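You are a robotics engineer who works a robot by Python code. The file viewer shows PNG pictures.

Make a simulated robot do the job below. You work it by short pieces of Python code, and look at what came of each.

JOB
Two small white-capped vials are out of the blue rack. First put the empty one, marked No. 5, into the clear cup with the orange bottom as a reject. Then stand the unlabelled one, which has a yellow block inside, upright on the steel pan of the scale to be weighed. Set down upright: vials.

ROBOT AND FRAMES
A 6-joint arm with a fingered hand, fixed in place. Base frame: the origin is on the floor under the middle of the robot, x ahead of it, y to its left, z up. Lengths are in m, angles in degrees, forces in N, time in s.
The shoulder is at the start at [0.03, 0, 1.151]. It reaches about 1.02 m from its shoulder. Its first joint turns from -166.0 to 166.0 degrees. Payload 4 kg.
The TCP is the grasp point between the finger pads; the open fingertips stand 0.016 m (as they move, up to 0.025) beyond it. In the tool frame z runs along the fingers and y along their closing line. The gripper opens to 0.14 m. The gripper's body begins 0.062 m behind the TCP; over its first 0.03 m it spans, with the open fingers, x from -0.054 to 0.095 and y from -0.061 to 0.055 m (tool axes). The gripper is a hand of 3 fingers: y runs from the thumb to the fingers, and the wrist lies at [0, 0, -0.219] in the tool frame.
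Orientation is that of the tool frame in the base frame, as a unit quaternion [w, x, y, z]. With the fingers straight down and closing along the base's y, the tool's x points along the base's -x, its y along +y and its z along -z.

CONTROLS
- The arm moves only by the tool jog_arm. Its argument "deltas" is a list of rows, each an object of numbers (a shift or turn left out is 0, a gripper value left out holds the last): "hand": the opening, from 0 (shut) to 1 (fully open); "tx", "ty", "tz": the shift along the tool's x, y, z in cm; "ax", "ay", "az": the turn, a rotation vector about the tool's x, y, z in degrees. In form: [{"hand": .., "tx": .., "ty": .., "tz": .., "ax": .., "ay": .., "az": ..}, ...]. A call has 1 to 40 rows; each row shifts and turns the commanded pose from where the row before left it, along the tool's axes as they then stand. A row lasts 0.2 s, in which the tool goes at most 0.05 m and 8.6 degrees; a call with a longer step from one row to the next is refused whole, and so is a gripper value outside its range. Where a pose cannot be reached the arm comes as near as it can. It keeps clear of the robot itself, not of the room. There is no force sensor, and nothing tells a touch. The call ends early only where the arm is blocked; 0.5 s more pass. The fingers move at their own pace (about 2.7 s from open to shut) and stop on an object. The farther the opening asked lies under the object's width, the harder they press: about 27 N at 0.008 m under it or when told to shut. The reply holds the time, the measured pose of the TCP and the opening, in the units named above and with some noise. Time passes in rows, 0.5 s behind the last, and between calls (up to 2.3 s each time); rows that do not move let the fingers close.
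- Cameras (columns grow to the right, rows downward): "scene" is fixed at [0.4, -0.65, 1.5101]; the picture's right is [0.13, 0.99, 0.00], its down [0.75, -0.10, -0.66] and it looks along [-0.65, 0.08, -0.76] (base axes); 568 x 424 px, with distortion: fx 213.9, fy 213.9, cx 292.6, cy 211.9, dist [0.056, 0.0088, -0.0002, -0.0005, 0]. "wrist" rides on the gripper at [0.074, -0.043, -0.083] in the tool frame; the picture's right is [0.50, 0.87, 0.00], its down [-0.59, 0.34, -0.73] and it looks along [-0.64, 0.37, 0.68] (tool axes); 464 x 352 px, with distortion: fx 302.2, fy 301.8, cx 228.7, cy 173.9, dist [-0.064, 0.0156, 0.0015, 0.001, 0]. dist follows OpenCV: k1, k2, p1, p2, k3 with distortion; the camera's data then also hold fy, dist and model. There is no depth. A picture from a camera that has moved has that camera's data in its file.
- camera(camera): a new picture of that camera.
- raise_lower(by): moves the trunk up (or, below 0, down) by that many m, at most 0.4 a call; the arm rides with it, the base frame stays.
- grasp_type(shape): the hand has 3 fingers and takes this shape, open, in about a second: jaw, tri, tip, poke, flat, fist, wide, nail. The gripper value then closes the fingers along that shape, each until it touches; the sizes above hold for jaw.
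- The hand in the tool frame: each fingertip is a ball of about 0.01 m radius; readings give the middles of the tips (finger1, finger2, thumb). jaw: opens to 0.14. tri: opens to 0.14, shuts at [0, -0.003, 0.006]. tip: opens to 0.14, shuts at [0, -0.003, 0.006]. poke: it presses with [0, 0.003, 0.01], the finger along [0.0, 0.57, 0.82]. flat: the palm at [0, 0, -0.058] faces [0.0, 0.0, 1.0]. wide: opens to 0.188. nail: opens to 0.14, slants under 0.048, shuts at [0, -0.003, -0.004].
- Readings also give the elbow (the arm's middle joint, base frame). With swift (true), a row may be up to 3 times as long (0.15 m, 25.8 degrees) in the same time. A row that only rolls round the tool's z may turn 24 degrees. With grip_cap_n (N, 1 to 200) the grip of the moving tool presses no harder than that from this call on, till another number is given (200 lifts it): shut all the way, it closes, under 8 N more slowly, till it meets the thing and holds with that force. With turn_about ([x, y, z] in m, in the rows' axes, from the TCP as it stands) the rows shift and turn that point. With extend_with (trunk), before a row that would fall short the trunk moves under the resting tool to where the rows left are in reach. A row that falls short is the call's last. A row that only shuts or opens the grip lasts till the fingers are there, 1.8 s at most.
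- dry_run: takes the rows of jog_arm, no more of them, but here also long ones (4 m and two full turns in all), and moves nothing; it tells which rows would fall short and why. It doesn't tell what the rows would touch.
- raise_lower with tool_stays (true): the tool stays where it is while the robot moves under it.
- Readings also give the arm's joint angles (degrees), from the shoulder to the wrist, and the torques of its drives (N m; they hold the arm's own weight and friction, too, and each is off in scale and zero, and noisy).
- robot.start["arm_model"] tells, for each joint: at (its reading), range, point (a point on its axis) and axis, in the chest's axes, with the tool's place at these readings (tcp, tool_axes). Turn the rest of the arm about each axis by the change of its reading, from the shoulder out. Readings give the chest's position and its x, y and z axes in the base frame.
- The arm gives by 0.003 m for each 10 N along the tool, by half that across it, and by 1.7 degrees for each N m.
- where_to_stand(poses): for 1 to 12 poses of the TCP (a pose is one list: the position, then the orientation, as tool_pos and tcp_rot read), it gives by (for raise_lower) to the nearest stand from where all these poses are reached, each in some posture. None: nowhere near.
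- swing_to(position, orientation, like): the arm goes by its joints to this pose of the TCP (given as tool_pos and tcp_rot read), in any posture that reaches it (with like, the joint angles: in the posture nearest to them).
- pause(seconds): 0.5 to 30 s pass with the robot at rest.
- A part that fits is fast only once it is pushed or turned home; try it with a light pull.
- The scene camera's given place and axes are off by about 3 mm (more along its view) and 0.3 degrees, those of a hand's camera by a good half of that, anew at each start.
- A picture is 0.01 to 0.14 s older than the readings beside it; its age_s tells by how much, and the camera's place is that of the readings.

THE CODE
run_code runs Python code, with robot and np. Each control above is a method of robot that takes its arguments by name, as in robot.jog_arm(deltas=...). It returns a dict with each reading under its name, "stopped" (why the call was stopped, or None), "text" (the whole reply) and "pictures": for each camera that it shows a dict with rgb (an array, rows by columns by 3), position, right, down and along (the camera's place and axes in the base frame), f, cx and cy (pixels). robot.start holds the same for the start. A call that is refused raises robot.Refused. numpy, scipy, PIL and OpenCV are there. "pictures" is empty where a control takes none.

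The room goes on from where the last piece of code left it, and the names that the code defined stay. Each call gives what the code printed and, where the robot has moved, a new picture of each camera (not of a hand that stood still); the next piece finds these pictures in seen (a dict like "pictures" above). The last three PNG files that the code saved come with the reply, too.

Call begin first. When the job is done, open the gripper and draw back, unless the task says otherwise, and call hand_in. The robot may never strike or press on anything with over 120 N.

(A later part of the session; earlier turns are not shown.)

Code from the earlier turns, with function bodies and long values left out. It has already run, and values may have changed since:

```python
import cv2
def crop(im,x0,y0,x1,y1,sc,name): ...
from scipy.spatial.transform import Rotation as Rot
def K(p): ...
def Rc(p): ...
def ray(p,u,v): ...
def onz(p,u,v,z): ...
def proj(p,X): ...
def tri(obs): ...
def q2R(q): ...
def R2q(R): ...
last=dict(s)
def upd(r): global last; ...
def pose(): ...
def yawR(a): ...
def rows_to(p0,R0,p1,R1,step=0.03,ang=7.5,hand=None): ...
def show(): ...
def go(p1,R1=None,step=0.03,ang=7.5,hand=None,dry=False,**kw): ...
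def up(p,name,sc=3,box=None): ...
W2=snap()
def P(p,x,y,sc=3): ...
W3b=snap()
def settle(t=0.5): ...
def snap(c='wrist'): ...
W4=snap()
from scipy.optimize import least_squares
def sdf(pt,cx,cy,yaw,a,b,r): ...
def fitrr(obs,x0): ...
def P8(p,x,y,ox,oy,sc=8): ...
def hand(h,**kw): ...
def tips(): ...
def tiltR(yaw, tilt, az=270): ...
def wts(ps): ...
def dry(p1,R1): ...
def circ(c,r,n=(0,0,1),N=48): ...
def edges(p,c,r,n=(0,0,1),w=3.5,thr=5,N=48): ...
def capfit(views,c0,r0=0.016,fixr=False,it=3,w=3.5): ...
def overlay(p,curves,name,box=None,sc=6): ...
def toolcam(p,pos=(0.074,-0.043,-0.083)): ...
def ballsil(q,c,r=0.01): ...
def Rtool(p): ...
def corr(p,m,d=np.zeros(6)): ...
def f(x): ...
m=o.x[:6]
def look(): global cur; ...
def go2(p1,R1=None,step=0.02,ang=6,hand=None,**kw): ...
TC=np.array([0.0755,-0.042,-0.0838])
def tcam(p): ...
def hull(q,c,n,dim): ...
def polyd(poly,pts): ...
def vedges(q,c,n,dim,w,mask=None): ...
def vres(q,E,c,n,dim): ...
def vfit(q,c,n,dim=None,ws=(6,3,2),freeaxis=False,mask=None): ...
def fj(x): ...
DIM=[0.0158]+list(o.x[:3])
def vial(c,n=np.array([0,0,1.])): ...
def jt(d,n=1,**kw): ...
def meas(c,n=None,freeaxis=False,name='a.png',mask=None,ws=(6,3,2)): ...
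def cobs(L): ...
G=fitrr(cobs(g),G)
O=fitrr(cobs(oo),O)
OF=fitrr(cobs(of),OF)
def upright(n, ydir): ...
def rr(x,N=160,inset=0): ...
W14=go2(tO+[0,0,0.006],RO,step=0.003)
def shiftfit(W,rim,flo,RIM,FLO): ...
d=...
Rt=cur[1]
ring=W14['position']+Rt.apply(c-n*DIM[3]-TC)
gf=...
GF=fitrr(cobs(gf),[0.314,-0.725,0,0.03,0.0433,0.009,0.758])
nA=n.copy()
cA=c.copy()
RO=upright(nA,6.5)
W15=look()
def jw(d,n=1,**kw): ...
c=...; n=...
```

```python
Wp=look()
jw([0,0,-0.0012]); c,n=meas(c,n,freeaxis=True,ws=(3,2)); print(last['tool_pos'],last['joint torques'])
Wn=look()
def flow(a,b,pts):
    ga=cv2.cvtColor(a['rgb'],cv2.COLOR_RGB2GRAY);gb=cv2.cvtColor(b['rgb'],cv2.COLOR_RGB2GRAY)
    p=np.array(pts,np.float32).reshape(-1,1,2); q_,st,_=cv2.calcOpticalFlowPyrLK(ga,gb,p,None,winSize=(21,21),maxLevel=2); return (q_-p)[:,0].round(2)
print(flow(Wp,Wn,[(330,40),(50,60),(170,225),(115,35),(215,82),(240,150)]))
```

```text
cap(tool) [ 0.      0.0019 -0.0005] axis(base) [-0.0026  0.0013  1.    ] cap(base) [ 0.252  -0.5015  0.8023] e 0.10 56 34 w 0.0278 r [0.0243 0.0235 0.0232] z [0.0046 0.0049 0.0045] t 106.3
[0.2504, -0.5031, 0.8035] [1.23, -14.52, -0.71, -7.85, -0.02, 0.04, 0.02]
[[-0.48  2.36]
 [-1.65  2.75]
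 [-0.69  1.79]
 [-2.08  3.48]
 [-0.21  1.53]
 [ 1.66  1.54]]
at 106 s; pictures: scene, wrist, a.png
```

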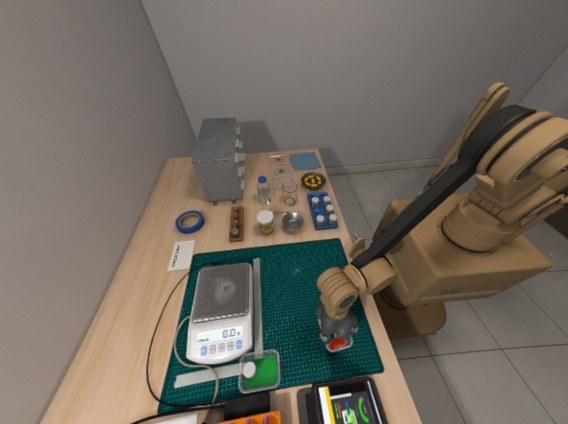

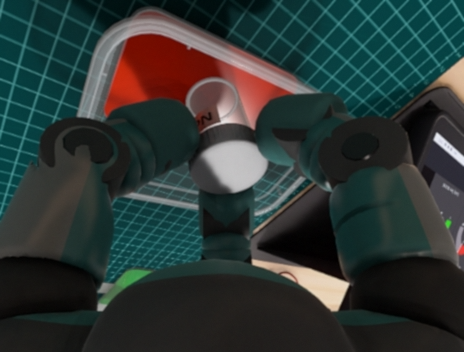

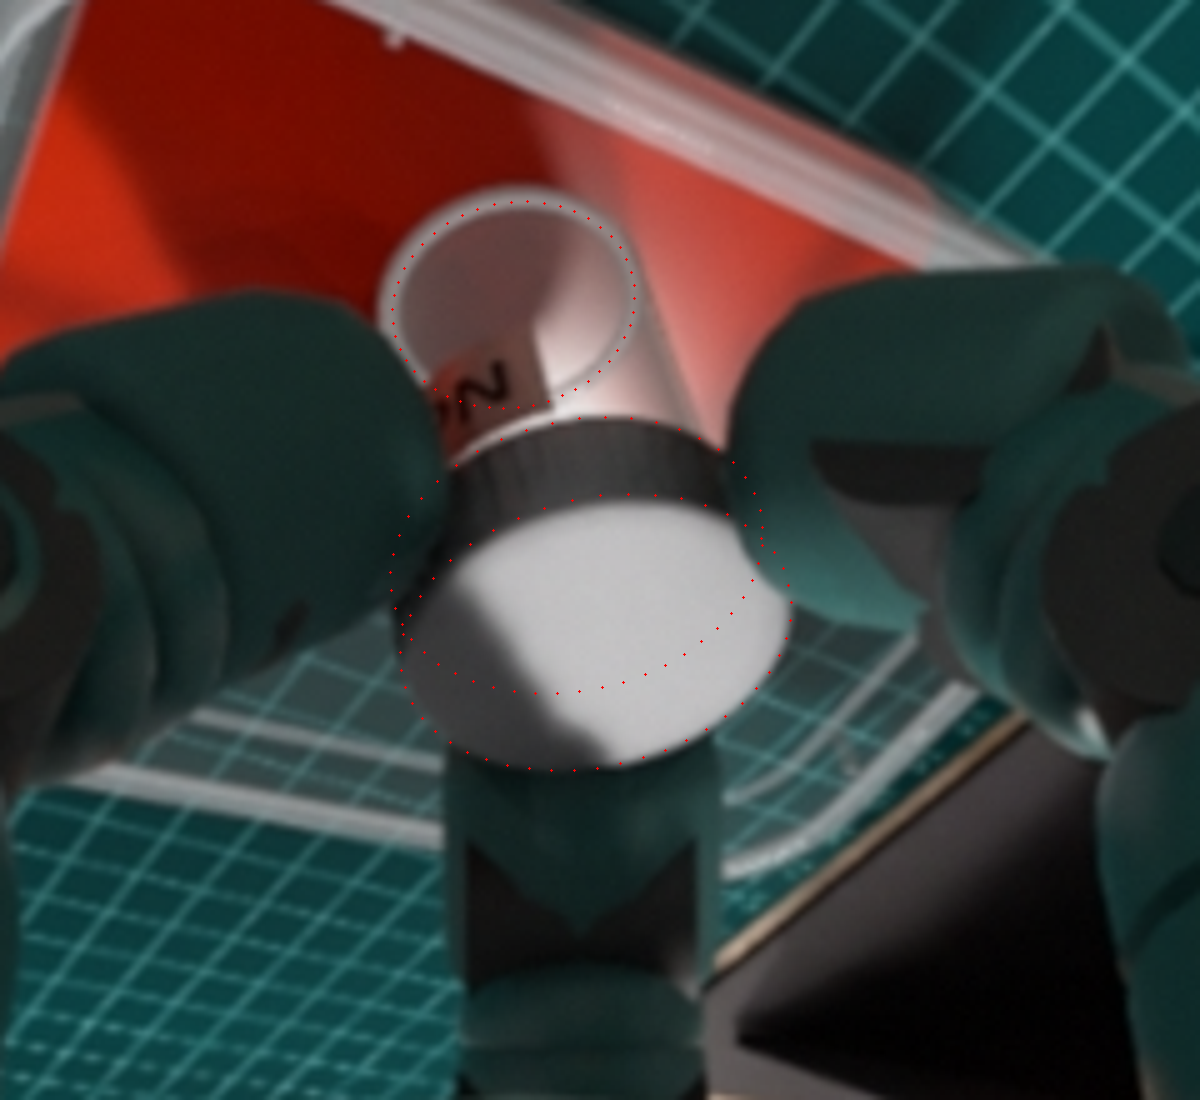

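```python
hand(0.28); print(tips()); settle(); 
c,n=meas(c,n,freeaxis=True,ws=(4,2))
```

```text
w 0.0391 r [0.0296 0.03   0.0295] z [0.005  0.0045 0.0046] t 107.6
cap(tool) [ 0.      0.0021 -0.0019] axis(base) [-0.0029 -0.0038  1.    ] cap(base) [ 0.2507 -0.5016  0.8037] e 0.11 71 34 w 0.0398 r [0.0296 0.03   0.0303] z [0.005  0.0045 0.0049] t 108.1
at 108 s; pictures: scene, wrist, a.png
```

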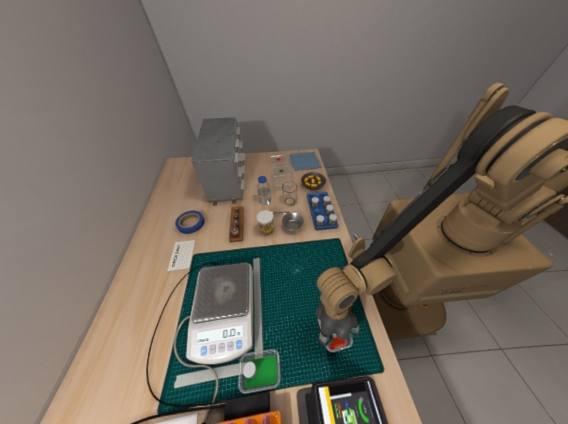

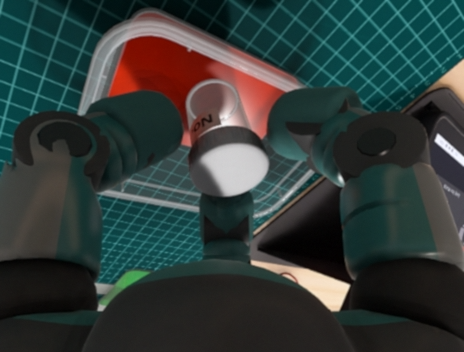

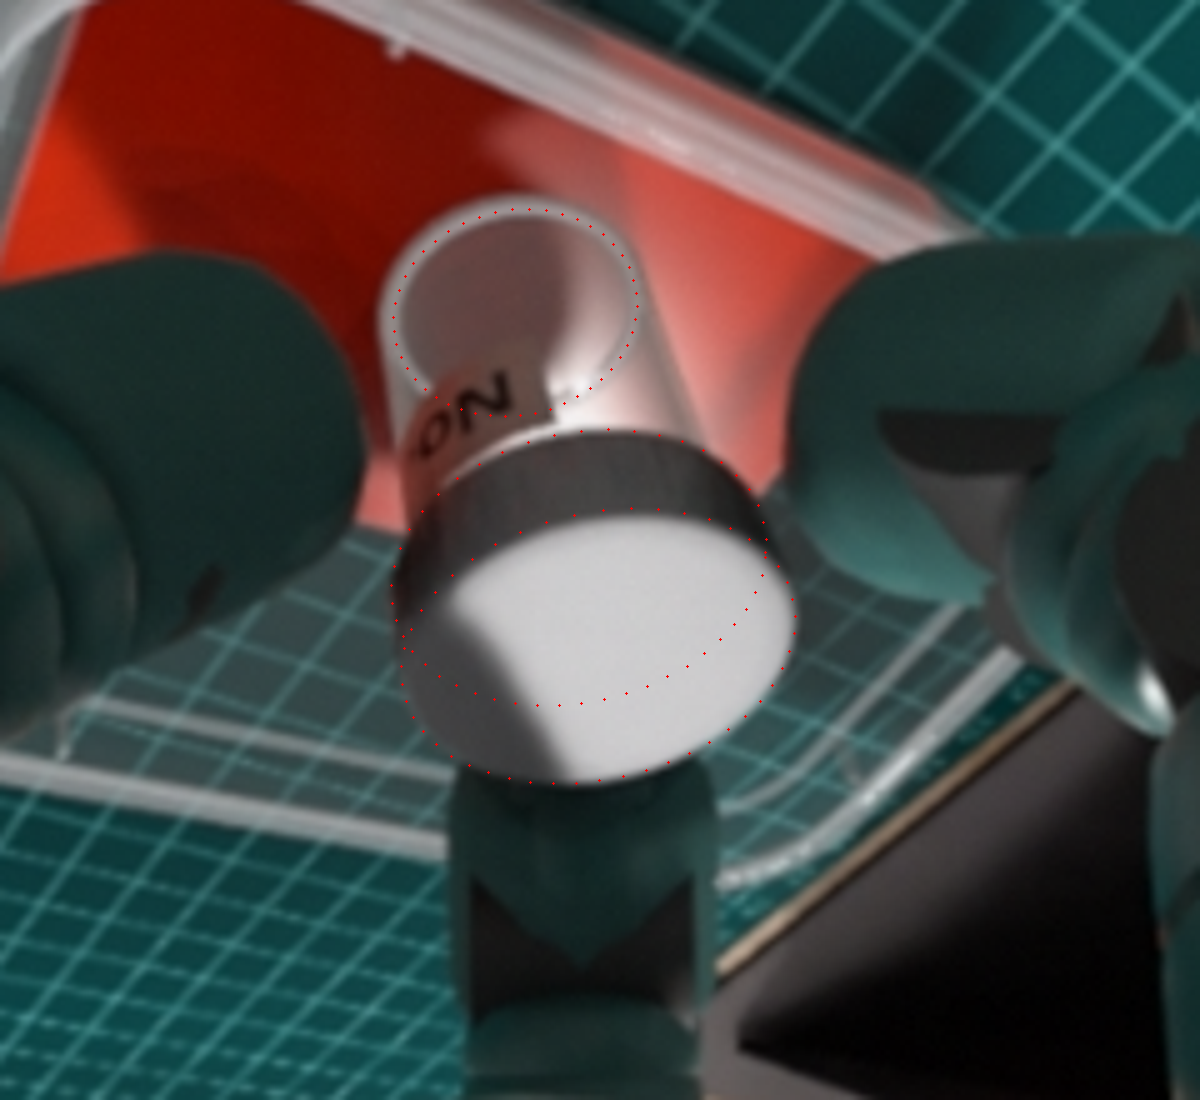

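```python
look(); jw([0,0,0.02],5); look(); jw([0,0,0.06],4)
W16=look(); up(W16,'a.png',2)
capB=np.array([0.3118,-0.7516,0.8035])
for t in (4,5,6,7,8):
    R_=tiltR(-60,t,275); print(t,dry(capB,R_)[:120])
```

```text
4 every row is in reach
5 every row is in reach
6 every row is in reach
7 every row is in reach
8 every row is in reach
at 111 s; pictures: scene, wrist, a.png
```

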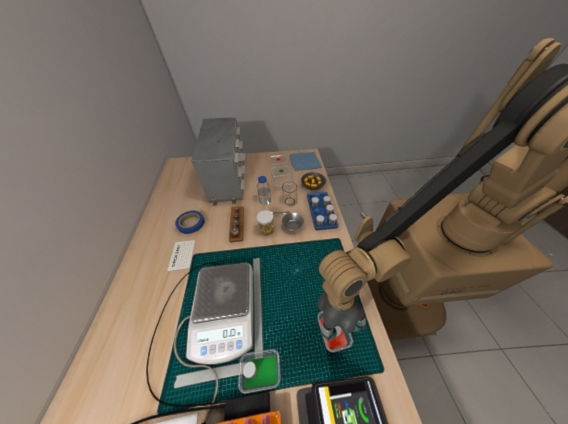

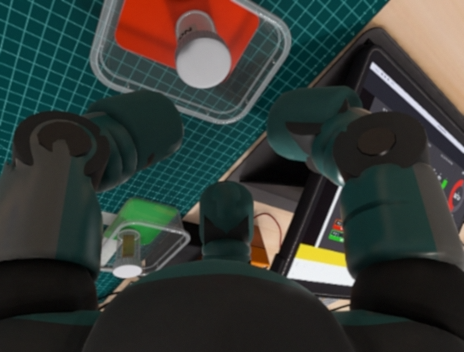

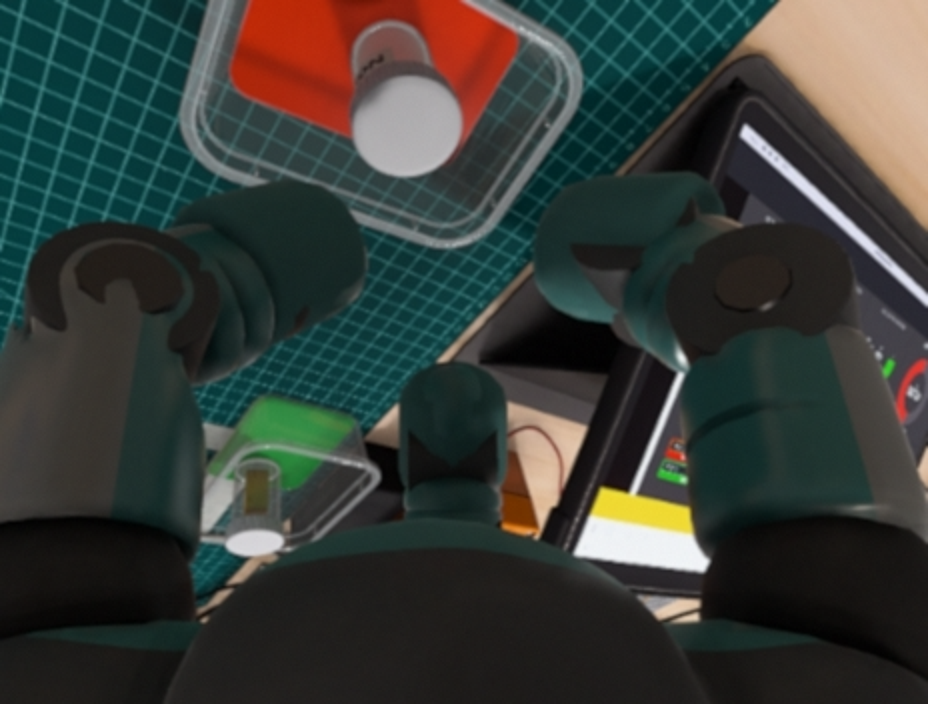

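```python
print('pan',[onz(corr(W2,m),*P(W2,*x)[1:],0.835) for x in [(318,160),(912,160),(855,545),(425,545)]])
RB=tiltR(-60,10,272)
go2([0.24,-0.62,0.90],RB,step=0.025,ang=7)
W17=go2(capB+[0,0.008,0.055],RB,step=0.02); settle(); W17=look()
cb,_,e,E=vfit(W17,capB,[0,0,1.],ws=(8,4,2)); print(cb,e)
overlay(W17,[rr(G),rr(G,inset=0.004),rr(GF)]+vial(cb),'a.png',(80,0,380,220),5)
```

```text
pan [array([ 0.0259, -0.7588,  0.835 ]), array([ 0.1807, -0.7591,  0.835 ]), array([ 0.1863, -0.9106,  0.835 ]), array([ 0.0227, -0.9114,  0.835 ])]
at [ 0.237  -0.6206  0.9   ] err mm [-3.  -0.6  0. ] rot err [0.49 0.24 0.03] q [70.6, 44.3, 0.0, 127.8, -2.9, 81.0, -100.4] w 0.0396 r [0.0296 0.0298 0.0303] z [0.005  0.0058 0.0049] t 112.2
at [ 0.3139 -0.7429  0.857 ] err mm [ 2.1  0.7 -1.5] rot err [ 0.06 -0.13  0.08] q [68.2, 70.4, 0.0, 109.3, -3.2, 80.5, -98.0] w 0.0396 r [0.0296 0.0298 0.0303] z [0.005  0.0058 0.0049] t 114.6
[ 0.3123 -0.7522  0.8042] 0.1537664951935227
at 115 s; pictures: scene, wrist, a.png
```

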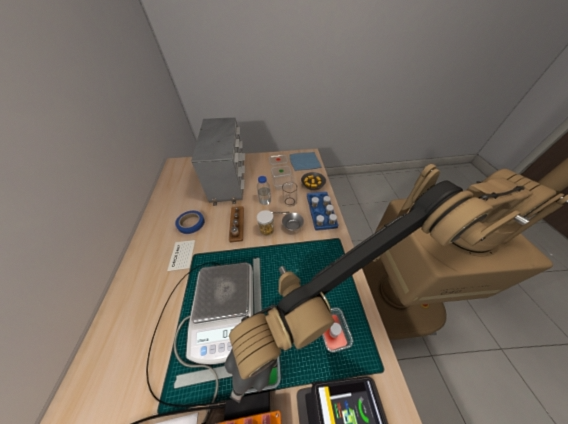

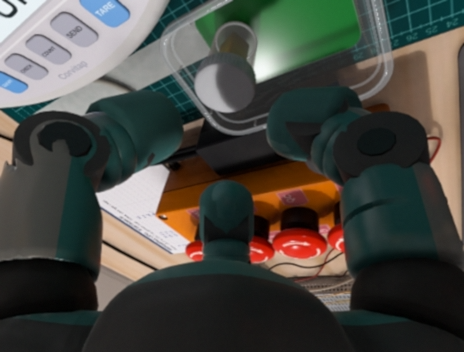

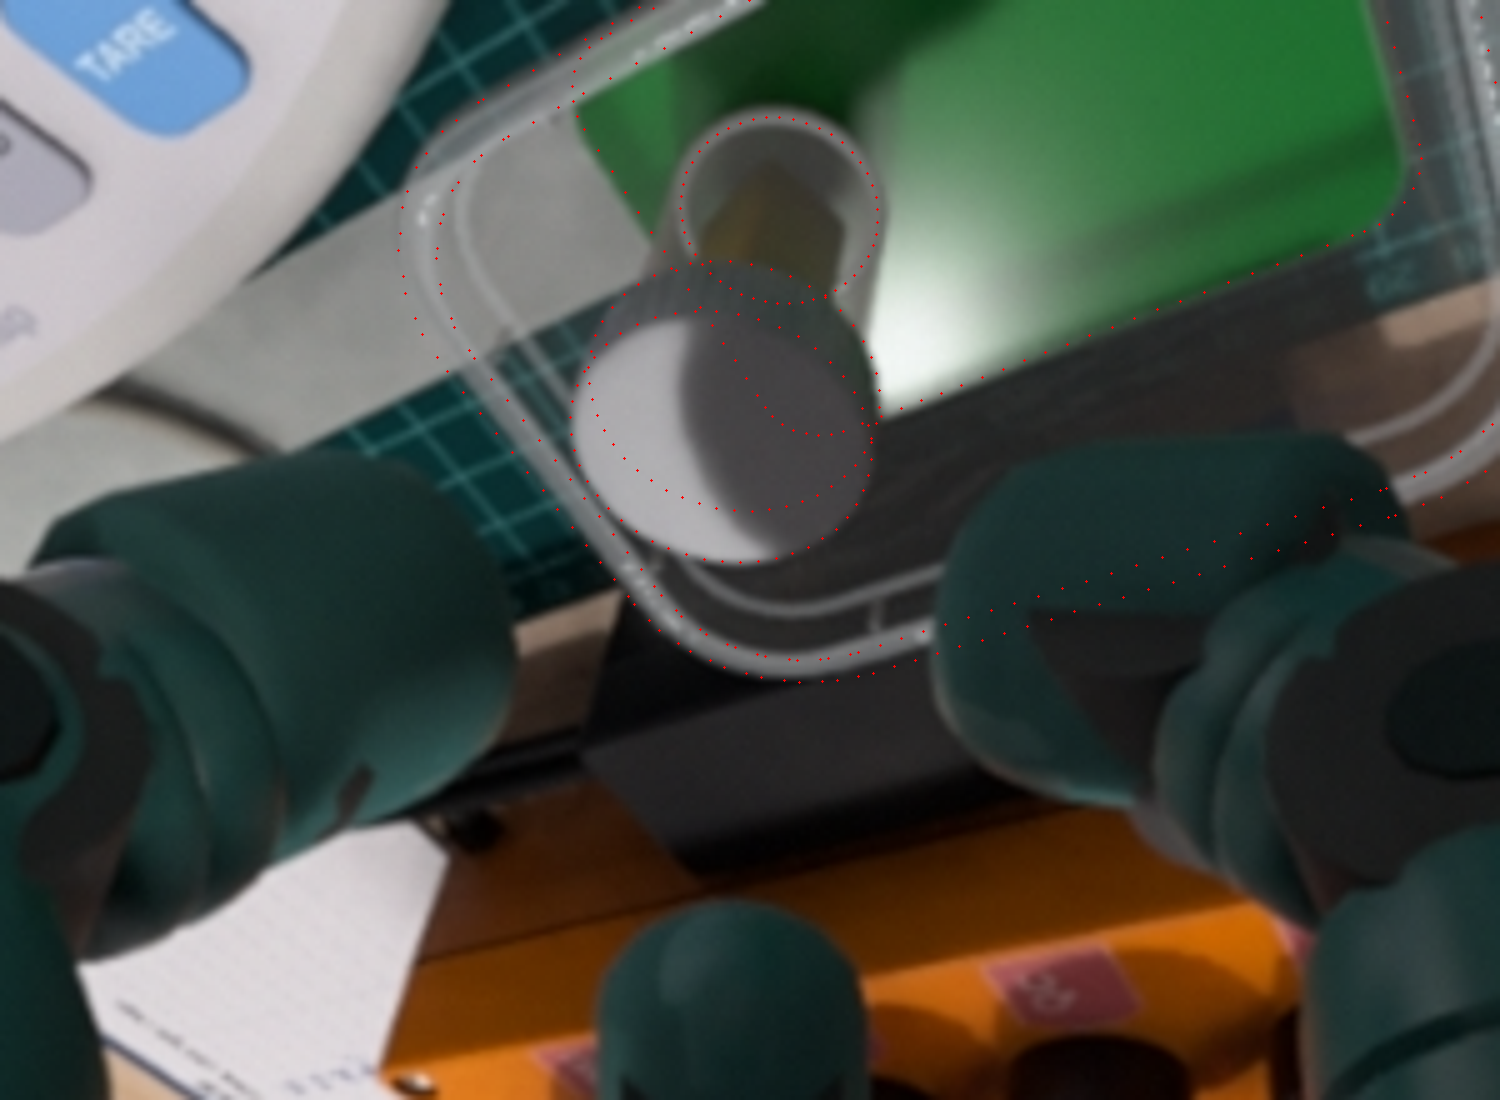

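```python
capB=np.array([0.3123,-0.7522,0.8042])
G2=G.copy();G2[4]=0.0535;G2[5]=0.021
rimpts=np.vstack([rr(G2,inset=i) for i in (0.0,0.002,0.004)])
dirs=np.array([[0.866,0.5,0],[-0.866,0.5,0],[0,-1,0]])
def clear(R,tcp,r,rim=rimpts):
    out=[]
    for d in dirs:
        a=tcp+R.apply(d*r+[0,0,0.0055]); b=tcp+R.apply(d*(r+0.027)+[0,0,-0.022])
        t=np.clip((rim-a)@(b-a)/((b-a)@(b-a)),0,1); out.append(np.min(np.linalg.norm(rim-a-np.outer(t,b-a),axis=1)))
    return np.array(out)
def place(R,top=0.0015,cap=capB):
    h=R.apply(dirs*0.0245)[:,2]; cen=cap-[0,0,top+h.max()]; return cen-R.apply([0,0,0.0055]),(top+h.max()-h)
res=[]
for t in (6,8,10,12):
  for az in range(240,300,5):
    for yaw in range(-90,-30,5):
        R_=tiltR(yaw,t,az); tcp,dep=place(R_); res.append((clear(R_,tcp,0.028).min(),t,az,yaw,dep.max()))
res.sort(reverse=True)
for t in (6,8,10,12): print([np.round(r_,4) for r_ in res if r_[1]==t][:3])
R_=tiltR(-60,10,272);tcp,dep=place(R_);print(clear(R_,tcp,0.028),clear(R_,tcp,0.0245),dep)
# what the release in the orange cup had, for comparison
Ro=upright(np.array(nA),6.5); tcpo=np.array([0.2507,-0.5016,0.8037])-Ro.apply([0,0.0021,-0.0019])
print('orange',clear(Ro,tcpo,0.030,np.vstack([rr(O,inset=i) for i in (0,0.002,0.004)])))
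```

```text
[array([  0.0103,   6.    , 265.    , -65.    ,   0.0053]), array([  0.0102,   6.    , 245.    , -60.    ,   0.0059]), array([  0.0102,   6.    , 250.    , -60.    ,   0.0059])]
[array([  0.0104,   8.    , 265.    , -65.    ,   0.0066]), array([  0.0103,   8.    , 255.    , -60.    ,   0.0072]), array([  0.0103,   8.    , 260.    , -60.    ,   0.007 ])]
[array([  0.0105,  10.    , 265.    , -65.    ,   0.0079]), array([  0.0104,  10.    , 260.    , -60.    ,   0.0084]), array([  0.0104,  10.    , 255.    , -60.    ,   0.0086])]
[array([  0.0106,  12.    , 265.    , -65.    ,   0.0091]), array([  0.0105,  12.    , 260.    , -60.    ,   0.0098]), array([  0.0104,  12.    , 265.    , -60.    ,   0.0095])]
[0.0287 0.0118 0.01  ] [0.0313 0.0131 0.0122] [0.008  0.0015 0.0018]
orange [0.0096 0.011  0.0103]
at 115 s; pictures: none, as the robot has not moved
```

```python
RB=tiltR(-65,10,267); tB,dep=place(RB,0.0018); print(tB,dep,clear(RB,tB,0.0285))
hand(0.265); settle(); print(tips())
W18=go2(tB+[0,0,0.016],RB,step=0.008); settle()
cgoal=RB.inv().apply(capB-tB); print('goal',cgoal)
c,n=meas(RB.inv().apply(capB-cur[0]),ws=(8,4,2))
print('to go (base)',cur[1].apply(c-cgoal))
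```

```text
[ 0.3123 -0.7512  0.8056] [0.0083 0.0018 0.0021] [0.0282 0.0101 0.0099]
w 0.0359 r [0.0285 0.0281 0.0291] z [0.0061 0.0061 0.0066] t 116.3
at [ 0.3116 -0.7512  0.8225] err mm [-0.7  0.   0.9] rot err [-0.35 -0.06  0.04] q [68.3, 74.8, 0.0, 110.8, -4.2, 80.6, -93.0] w 0.0359 r [0.0285 0.0281 0.0291] z [0.0061 0.0061 0.0066] t 117.8
goal [-0.0006 -0.0003  0.0015]
cap(tool) [-0.0002  0.0015  0.02  ] axis(base) [-0. -0.  1.] cap(base) [ 0.3129 -0.7544  0.8028] e 0.20 55 28 w 0.0359 r [0.0285 0.0281 0.0291] z [0.0061 0.0061 0.0066] t 118.3
to go (base) [ 0.0013 -0.0022 -0.0184]
at 118 s; pictures: scene, wrist, a.png
```

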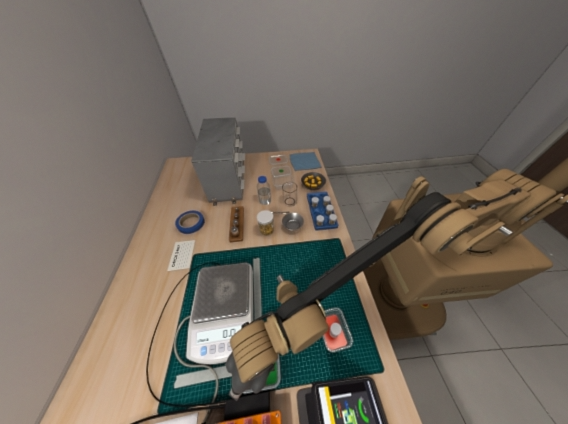

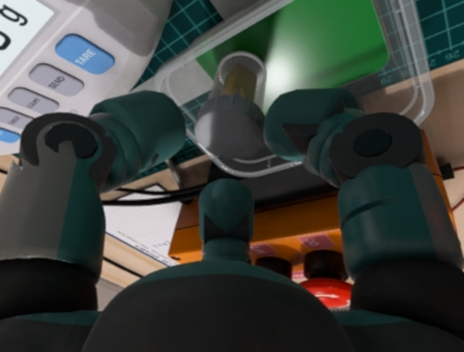

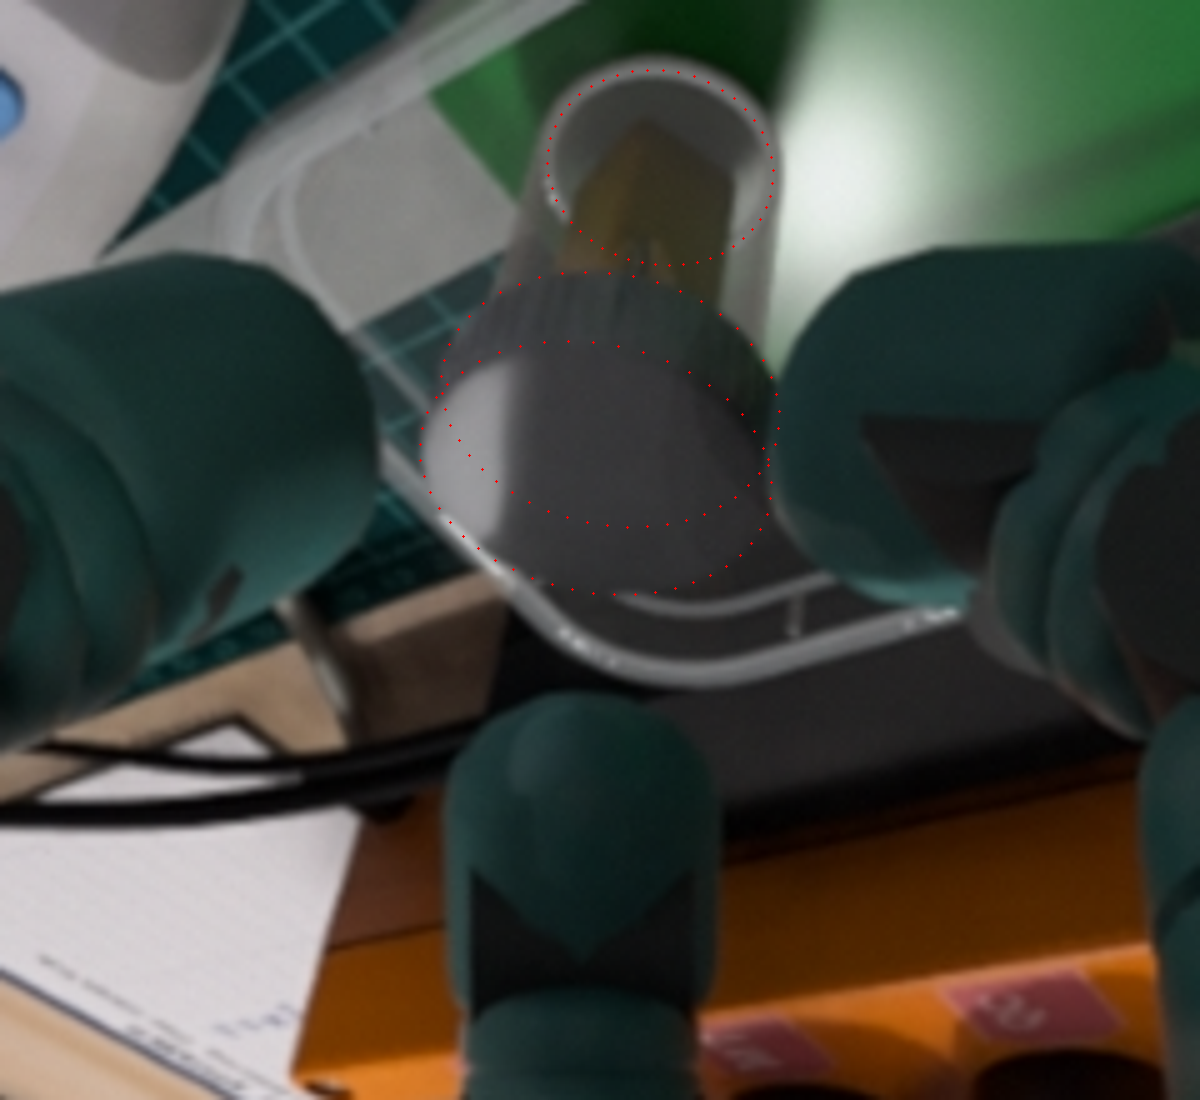

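```python
d=np.array([0.001,-0.0018,-0.009]); cpred=c-cur[1].inv().apply(d)
jw(d,3); settle()
c,n=meas(cpred,ws=(5,3,2)); print('to go (base)',cur[1].apply(c-cgoal))
```

```text
cap(tool) [ 0.0013 -0.0005  0.0093] axis(base) [-0. -0.  1.] cap(base) [ 0.3132 -0.7531  0.8029] e 0.20 53 35 w 0.0359 r [0.0285 0.0281 0.0291] z [0.0061 0.0061 0.0066] t 119.9
to go (base) [-0.0011  0.0003 -0.0079]
at 120 s; pictures: scene, wrist, a.png
```

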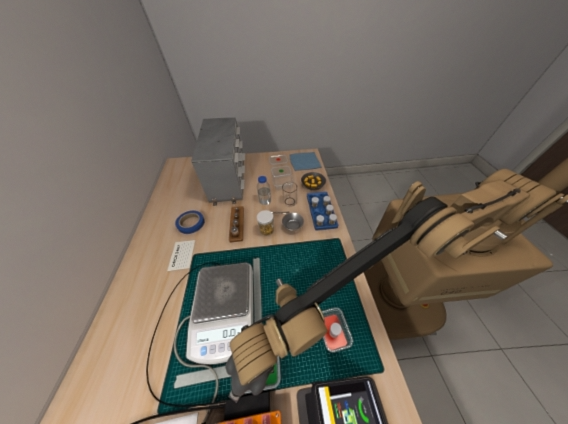

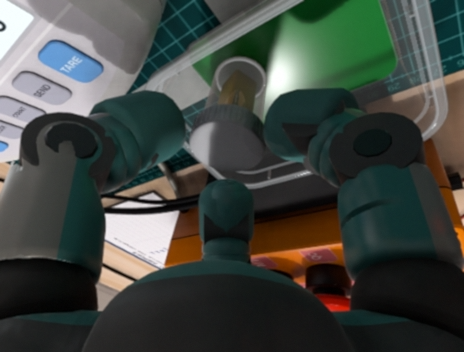

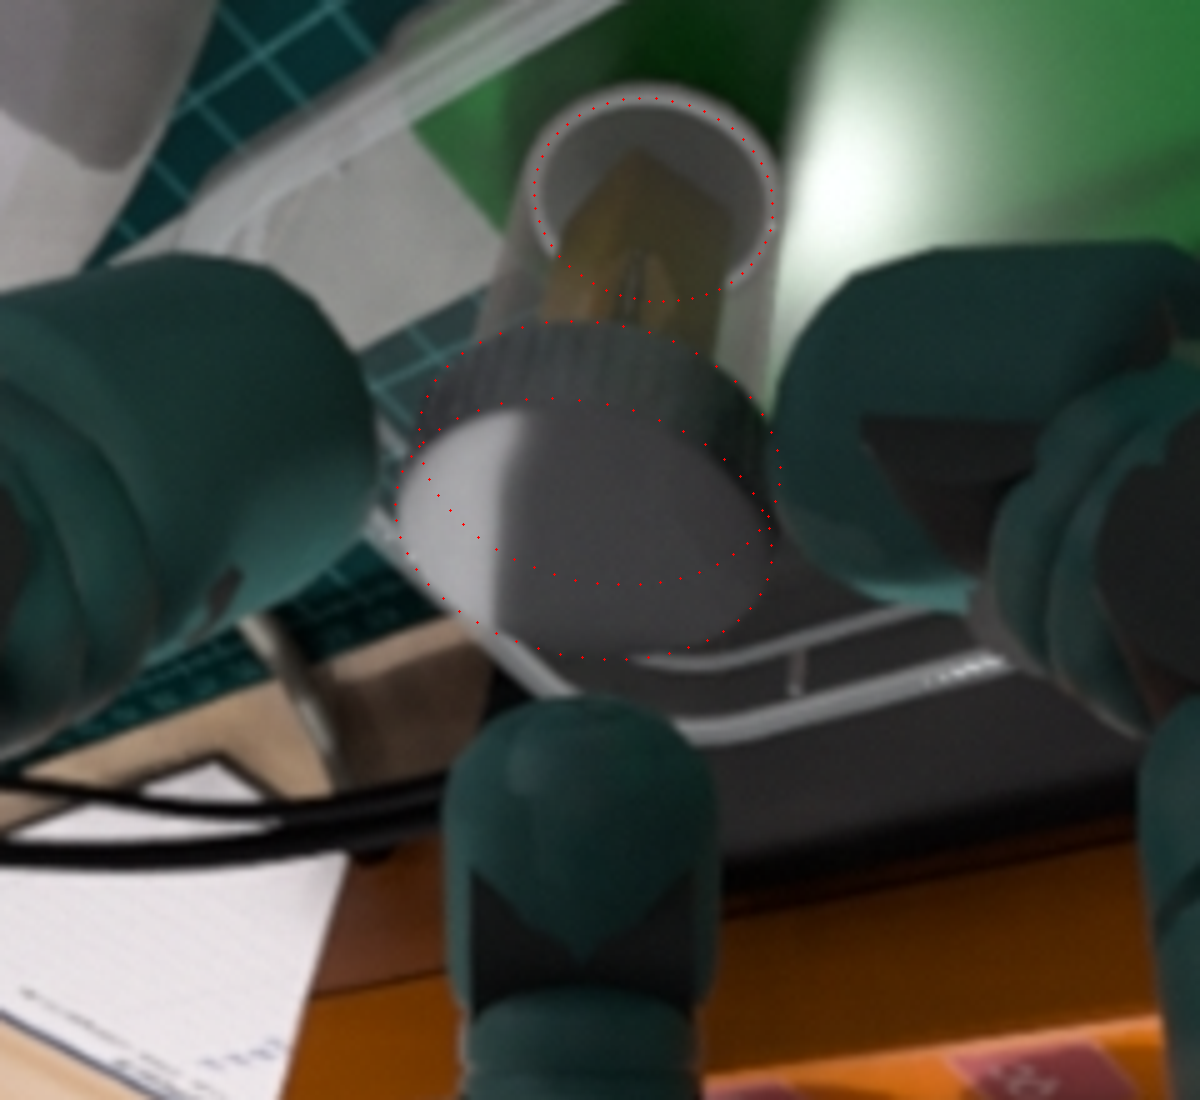

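```python
d=np.array([-0.0003,0.0003,-0.0072]); cpred=c-cur[1].inv().apply(d)
jw(d,5); settle()
c,n=meas(cpred,ws=(5,3,2)); print('to go (base)',cur[1].apply(c-cgoal), last['joint torques'])
W19=look(); overlay(W19,[rr(G),rr(GF)],'b.png',(0,0,464,280),3)
```

```text
cap(tool) [ 0.0001 -0.0013  0.0016] axis(base) [-0. -0.  1.] cap(base) [ 0.312  -0.7537  0.8025] e 0.25 63 37 w 0.0360 r [0.0285 0.0281 0.0291] z [0.0061 0.0061 0.0066] t 121.8
to go (base) [-0.0012  0.0002 -0.0002] [1.25, -20.98, -0.85, -13.42, -0.23, -0.43, 0.04]
at 122 s; pictures: scene, wrist, a.png, b.png
```

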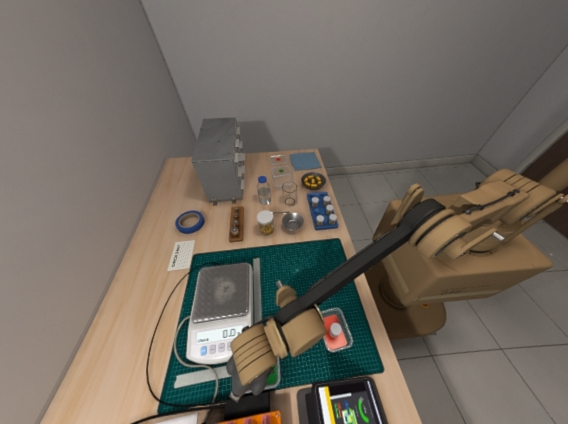

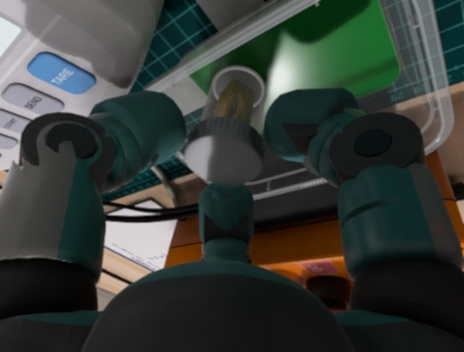

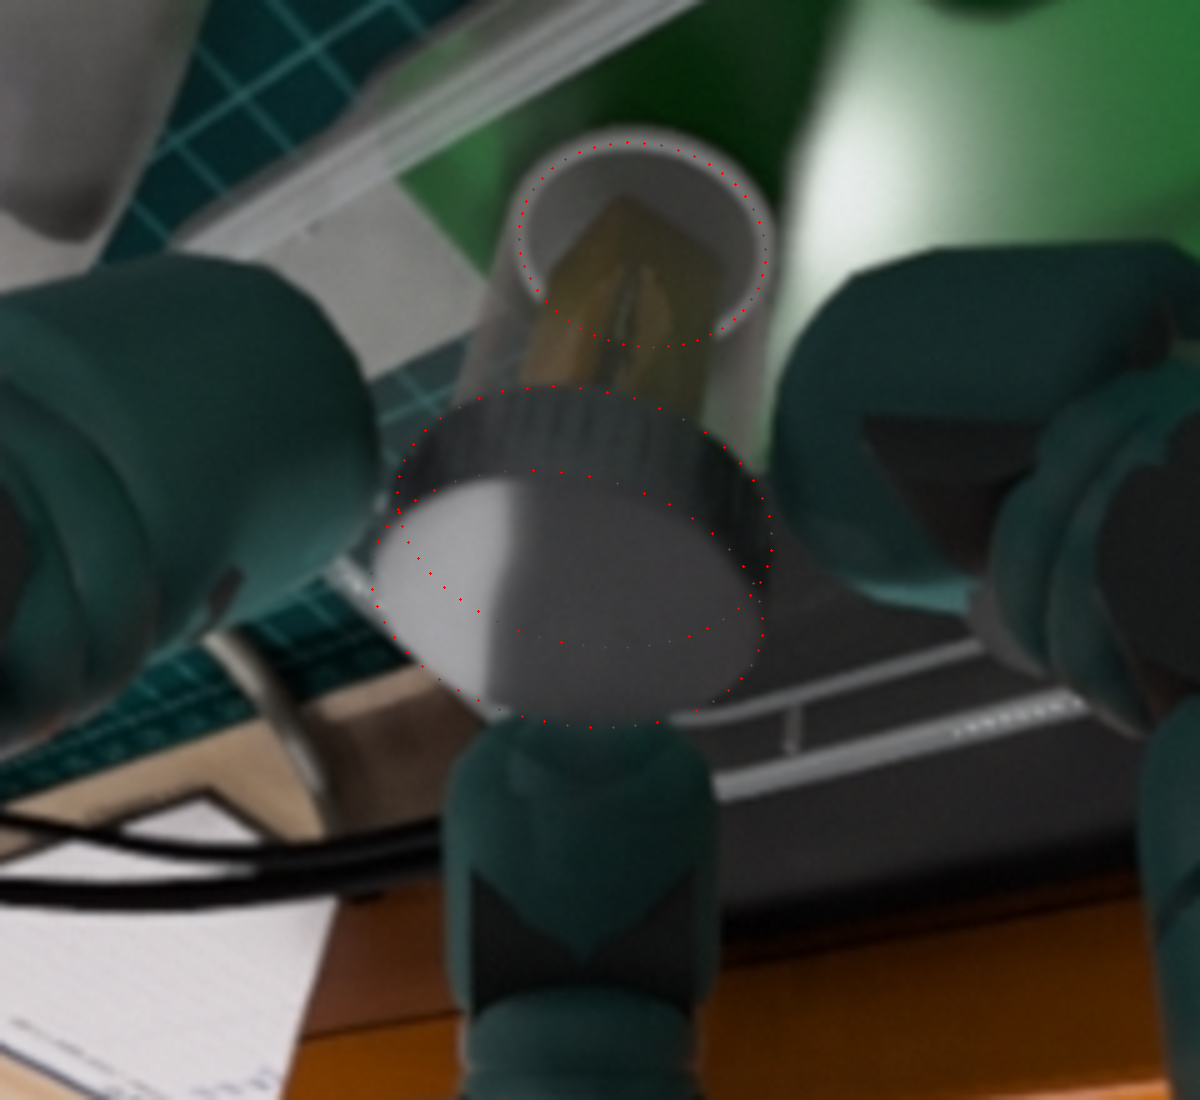

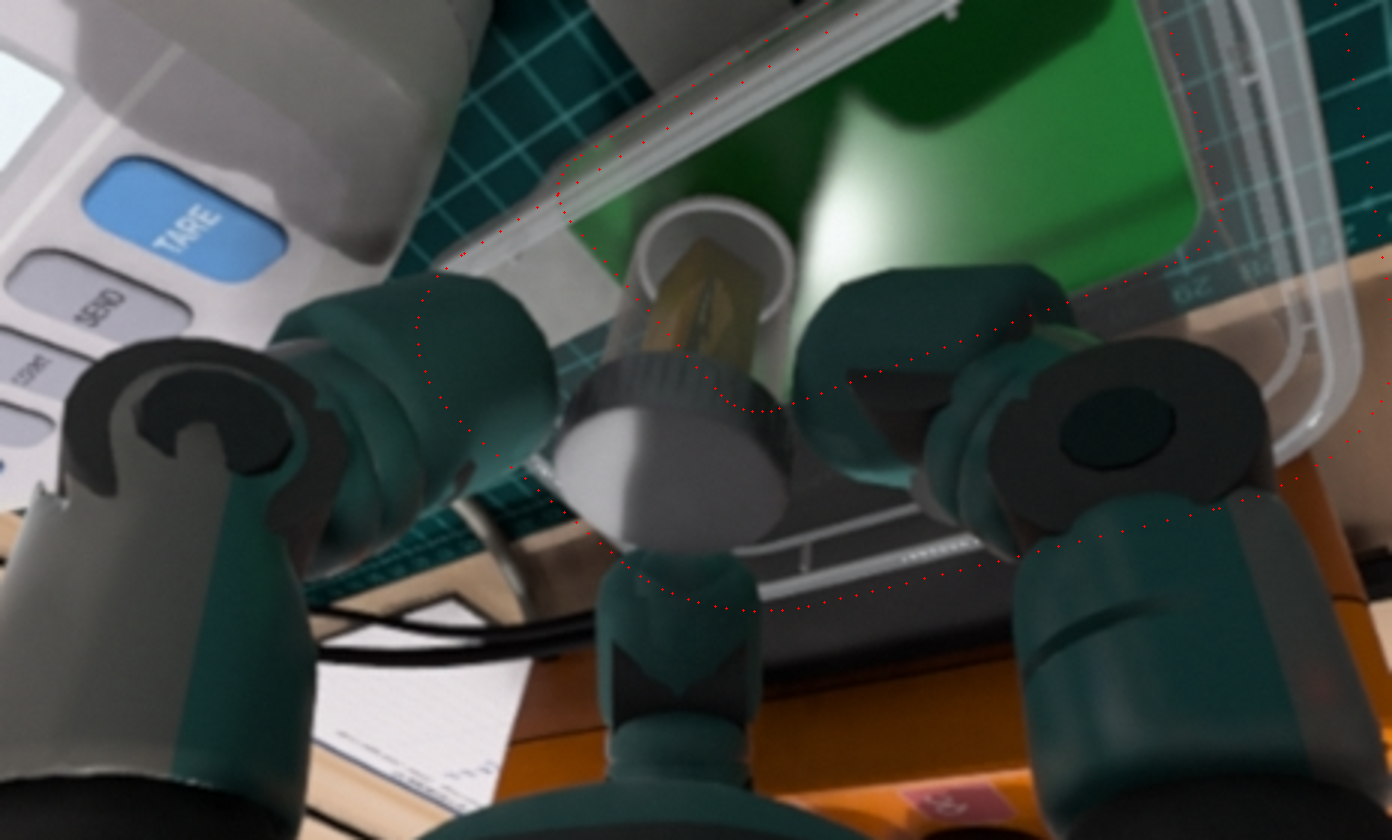

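```python
hand(0.0,grip_cap_n=5); settle(1.0)
c,n=meas(c,n,freeaxis=True,ws=(6,3,2),name='b.png')
jw([0,0.0005,0.006],3); settle()
c,n=meas(c,n,freeaxis=True,ws=(4,2))
```

```text
cap(tool) [-0.0004  0.0003  0.0015] axis(base) [-0.0172  0.0451  0.9988] cap(base) [ 0.3137 -0.7534  0.8025] e 0.12 52 36 w 0.0271 r [0.0242 0.0238 0.0241] z [0.0063 0.0057 0.0058] t 123.9
cap(tool) [-0.0004  0.0003  0.0016] axis(base) [-0.0165  0.05    0.9986] cap(base) [ 0.3133 -0.7535  0.8089] e 0.11 51 34 w 0.0271 r [0.0242 0.0238 0.0241] z [0.0063 0.0057 0.0058] t 125.4
at 125 s; pictures: scene, wrist, b.png, a.png
```

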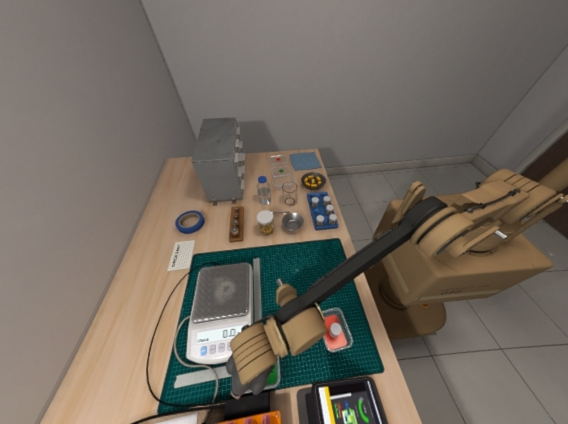

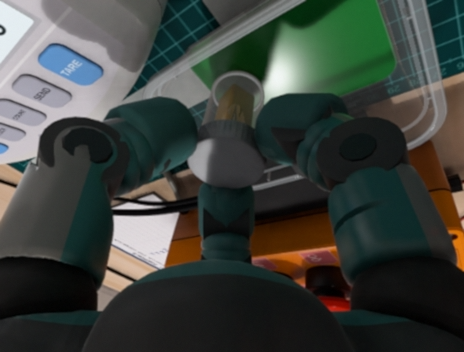

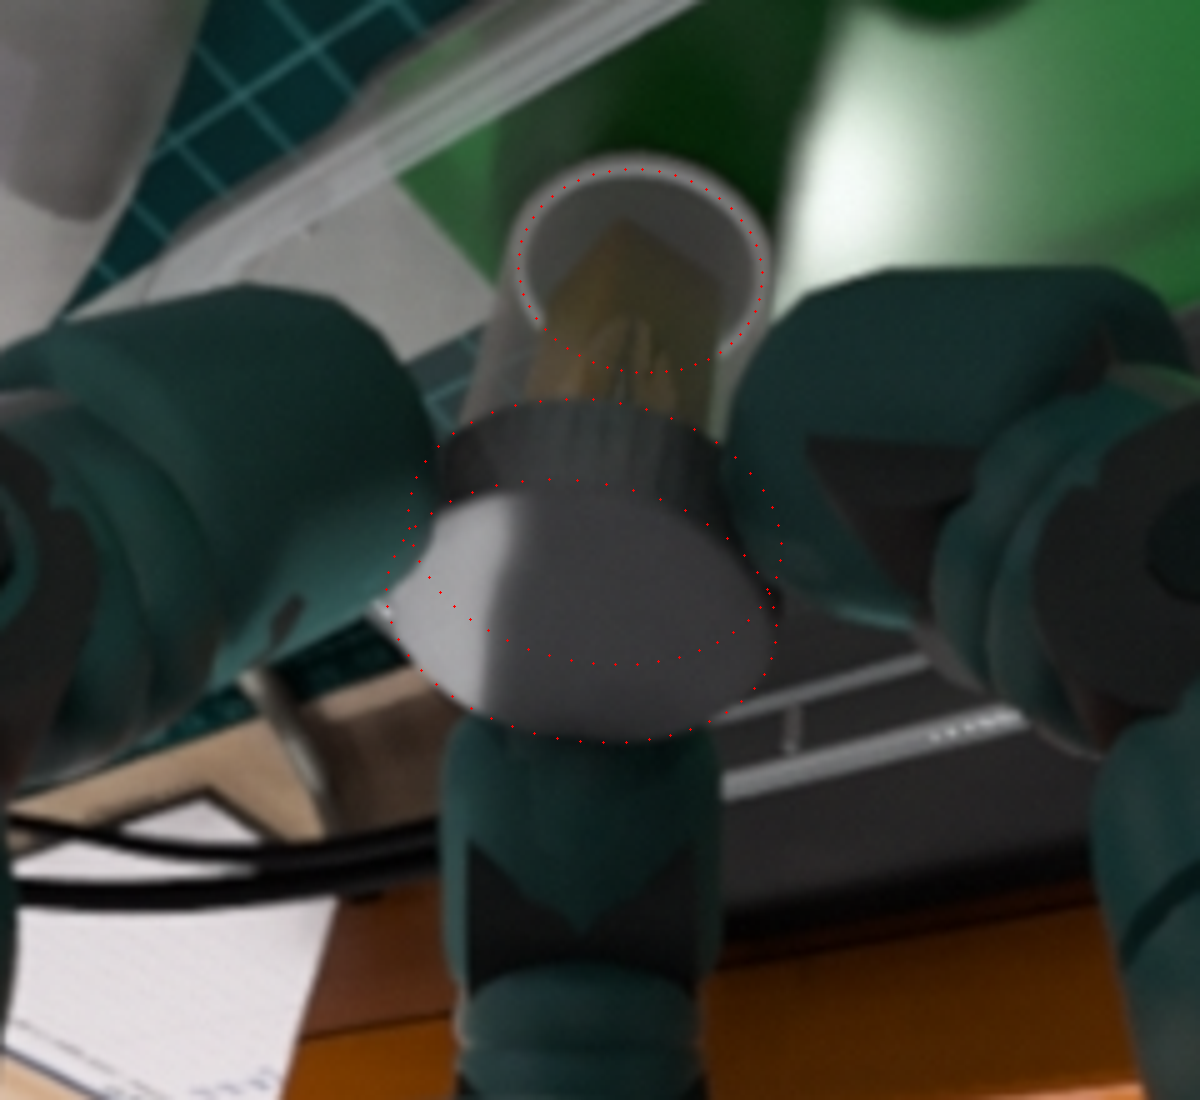

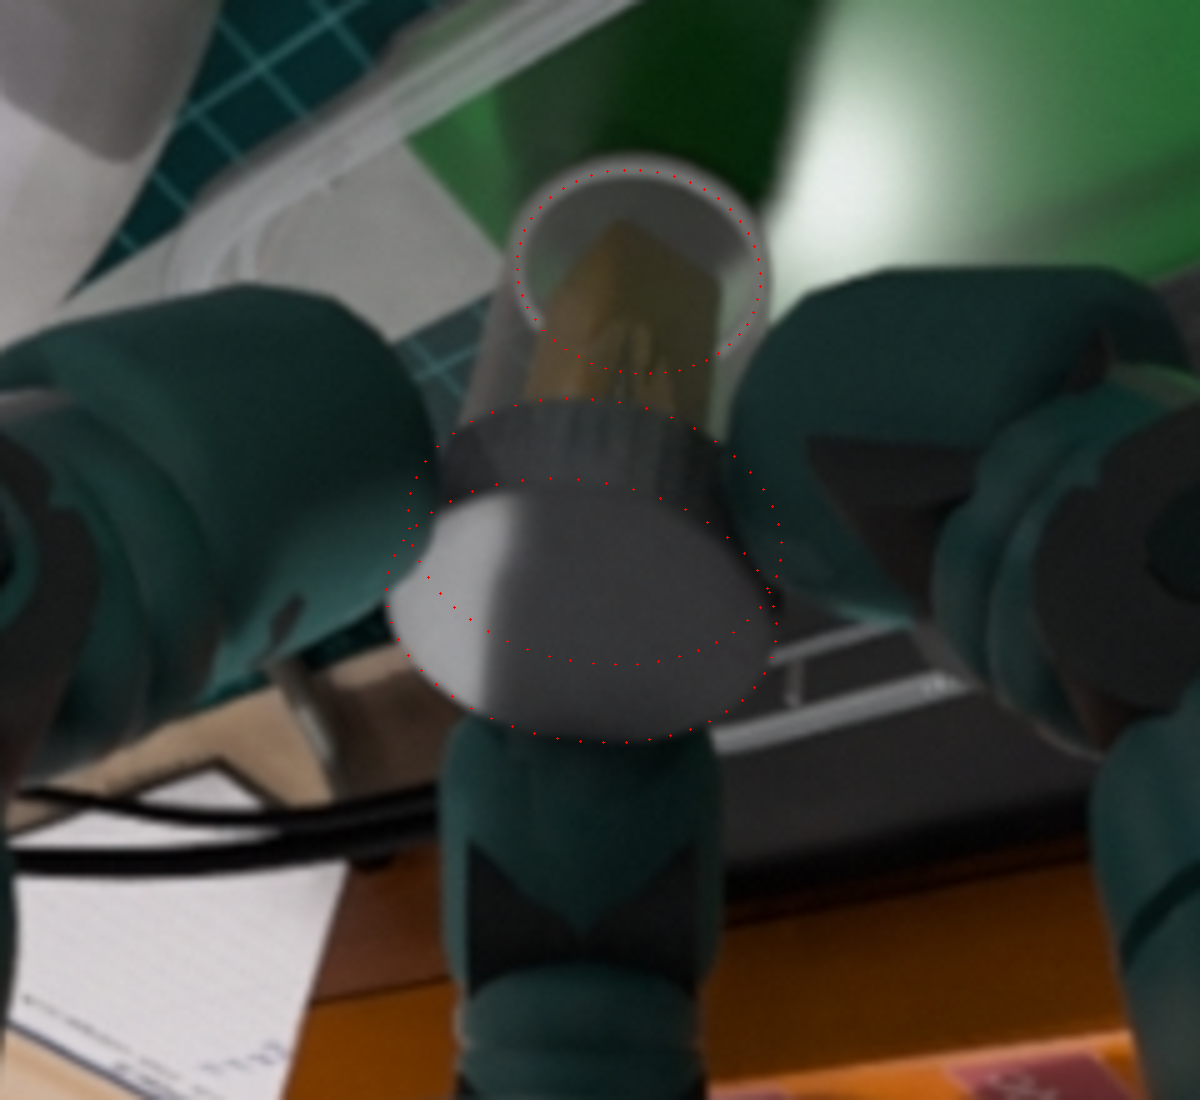

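```python
go2([0.313,-0.742,0.86],RB,step=0.007)
go2([0.30,-0.735,0.91],RB,step=0.012)
c,n=meas(c,n,freeaxis=True,ws=(4,2)); nB=n.copy(); cB=c.copy()
def upright2(n,leanaz):
    # vial axis vertical, fingers leaning toward azimuth leanaz
    a=np.radians(leanaz); z=np.array([0,0,1.]); R,_=Rot.align_vectors([[0,0,1],[np.cos(a),np.sin(a),0]],[n,z-n*n[2]],weights=[1000,1]); return R
RP=upright2(nB,275); print(RP.apply([0,0,1]),np.degrees(np.arccos(-RP.apply([0,0,1])[2])),RP.apply([0,1,0]))
for y in (-0.805,-0.812,-0.82): print(y,dry([0.104,y,0.905],RP)[:100],dry([0.104,y,0.88],RP)[:100])
```

```text
at [ 0.315  -0.741   0.8626] err mm [2.  1.  2.6] rot err [-0.22 -0.11  0.04] q [67.8, 69.5, 0.0, 109.4, -4.3, 80.6, -92.5] w 0.0272 r [0.0242 0.0238 0.0247] z [0.0063 0.0057 0.0065] t 127.3
at [ 0.2994 -0.7347  0.9083] err mm [-0.6  0.3 -1.7] rot err [ 0.29 -0.08  0.12] q [68.9, 63.8, 0.0, 107.0, -3.8, 81.0, -93.6] w 0.0270 r [0.0241 0.0238 0.0247] z [0.005  0.0057 0.0065] t 129.0
cap(tool) [-0.0005 -0.0001  0.0013] axis(base) [-0.0463  0.0121  0.9989] cap(base) [ 0.2995 -0.7354  0.9071] e 0.15 53 36 w 0.0270 r [0.0241 0.0238 0.0247] z [0.005  0.0057 0.0065] t 129.0
[ 0.0144 -0.1646 -0.9862] 9.512914939464796 [ 0.6567  0.7453 -0.1148]
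-0.805 every row is in reach every row is in reach
-0.812 every row is in reach every row is in reach
-0.82 every row is in reach every row is in reach
at 129 s; pictures: scene, wrist, a.png
```

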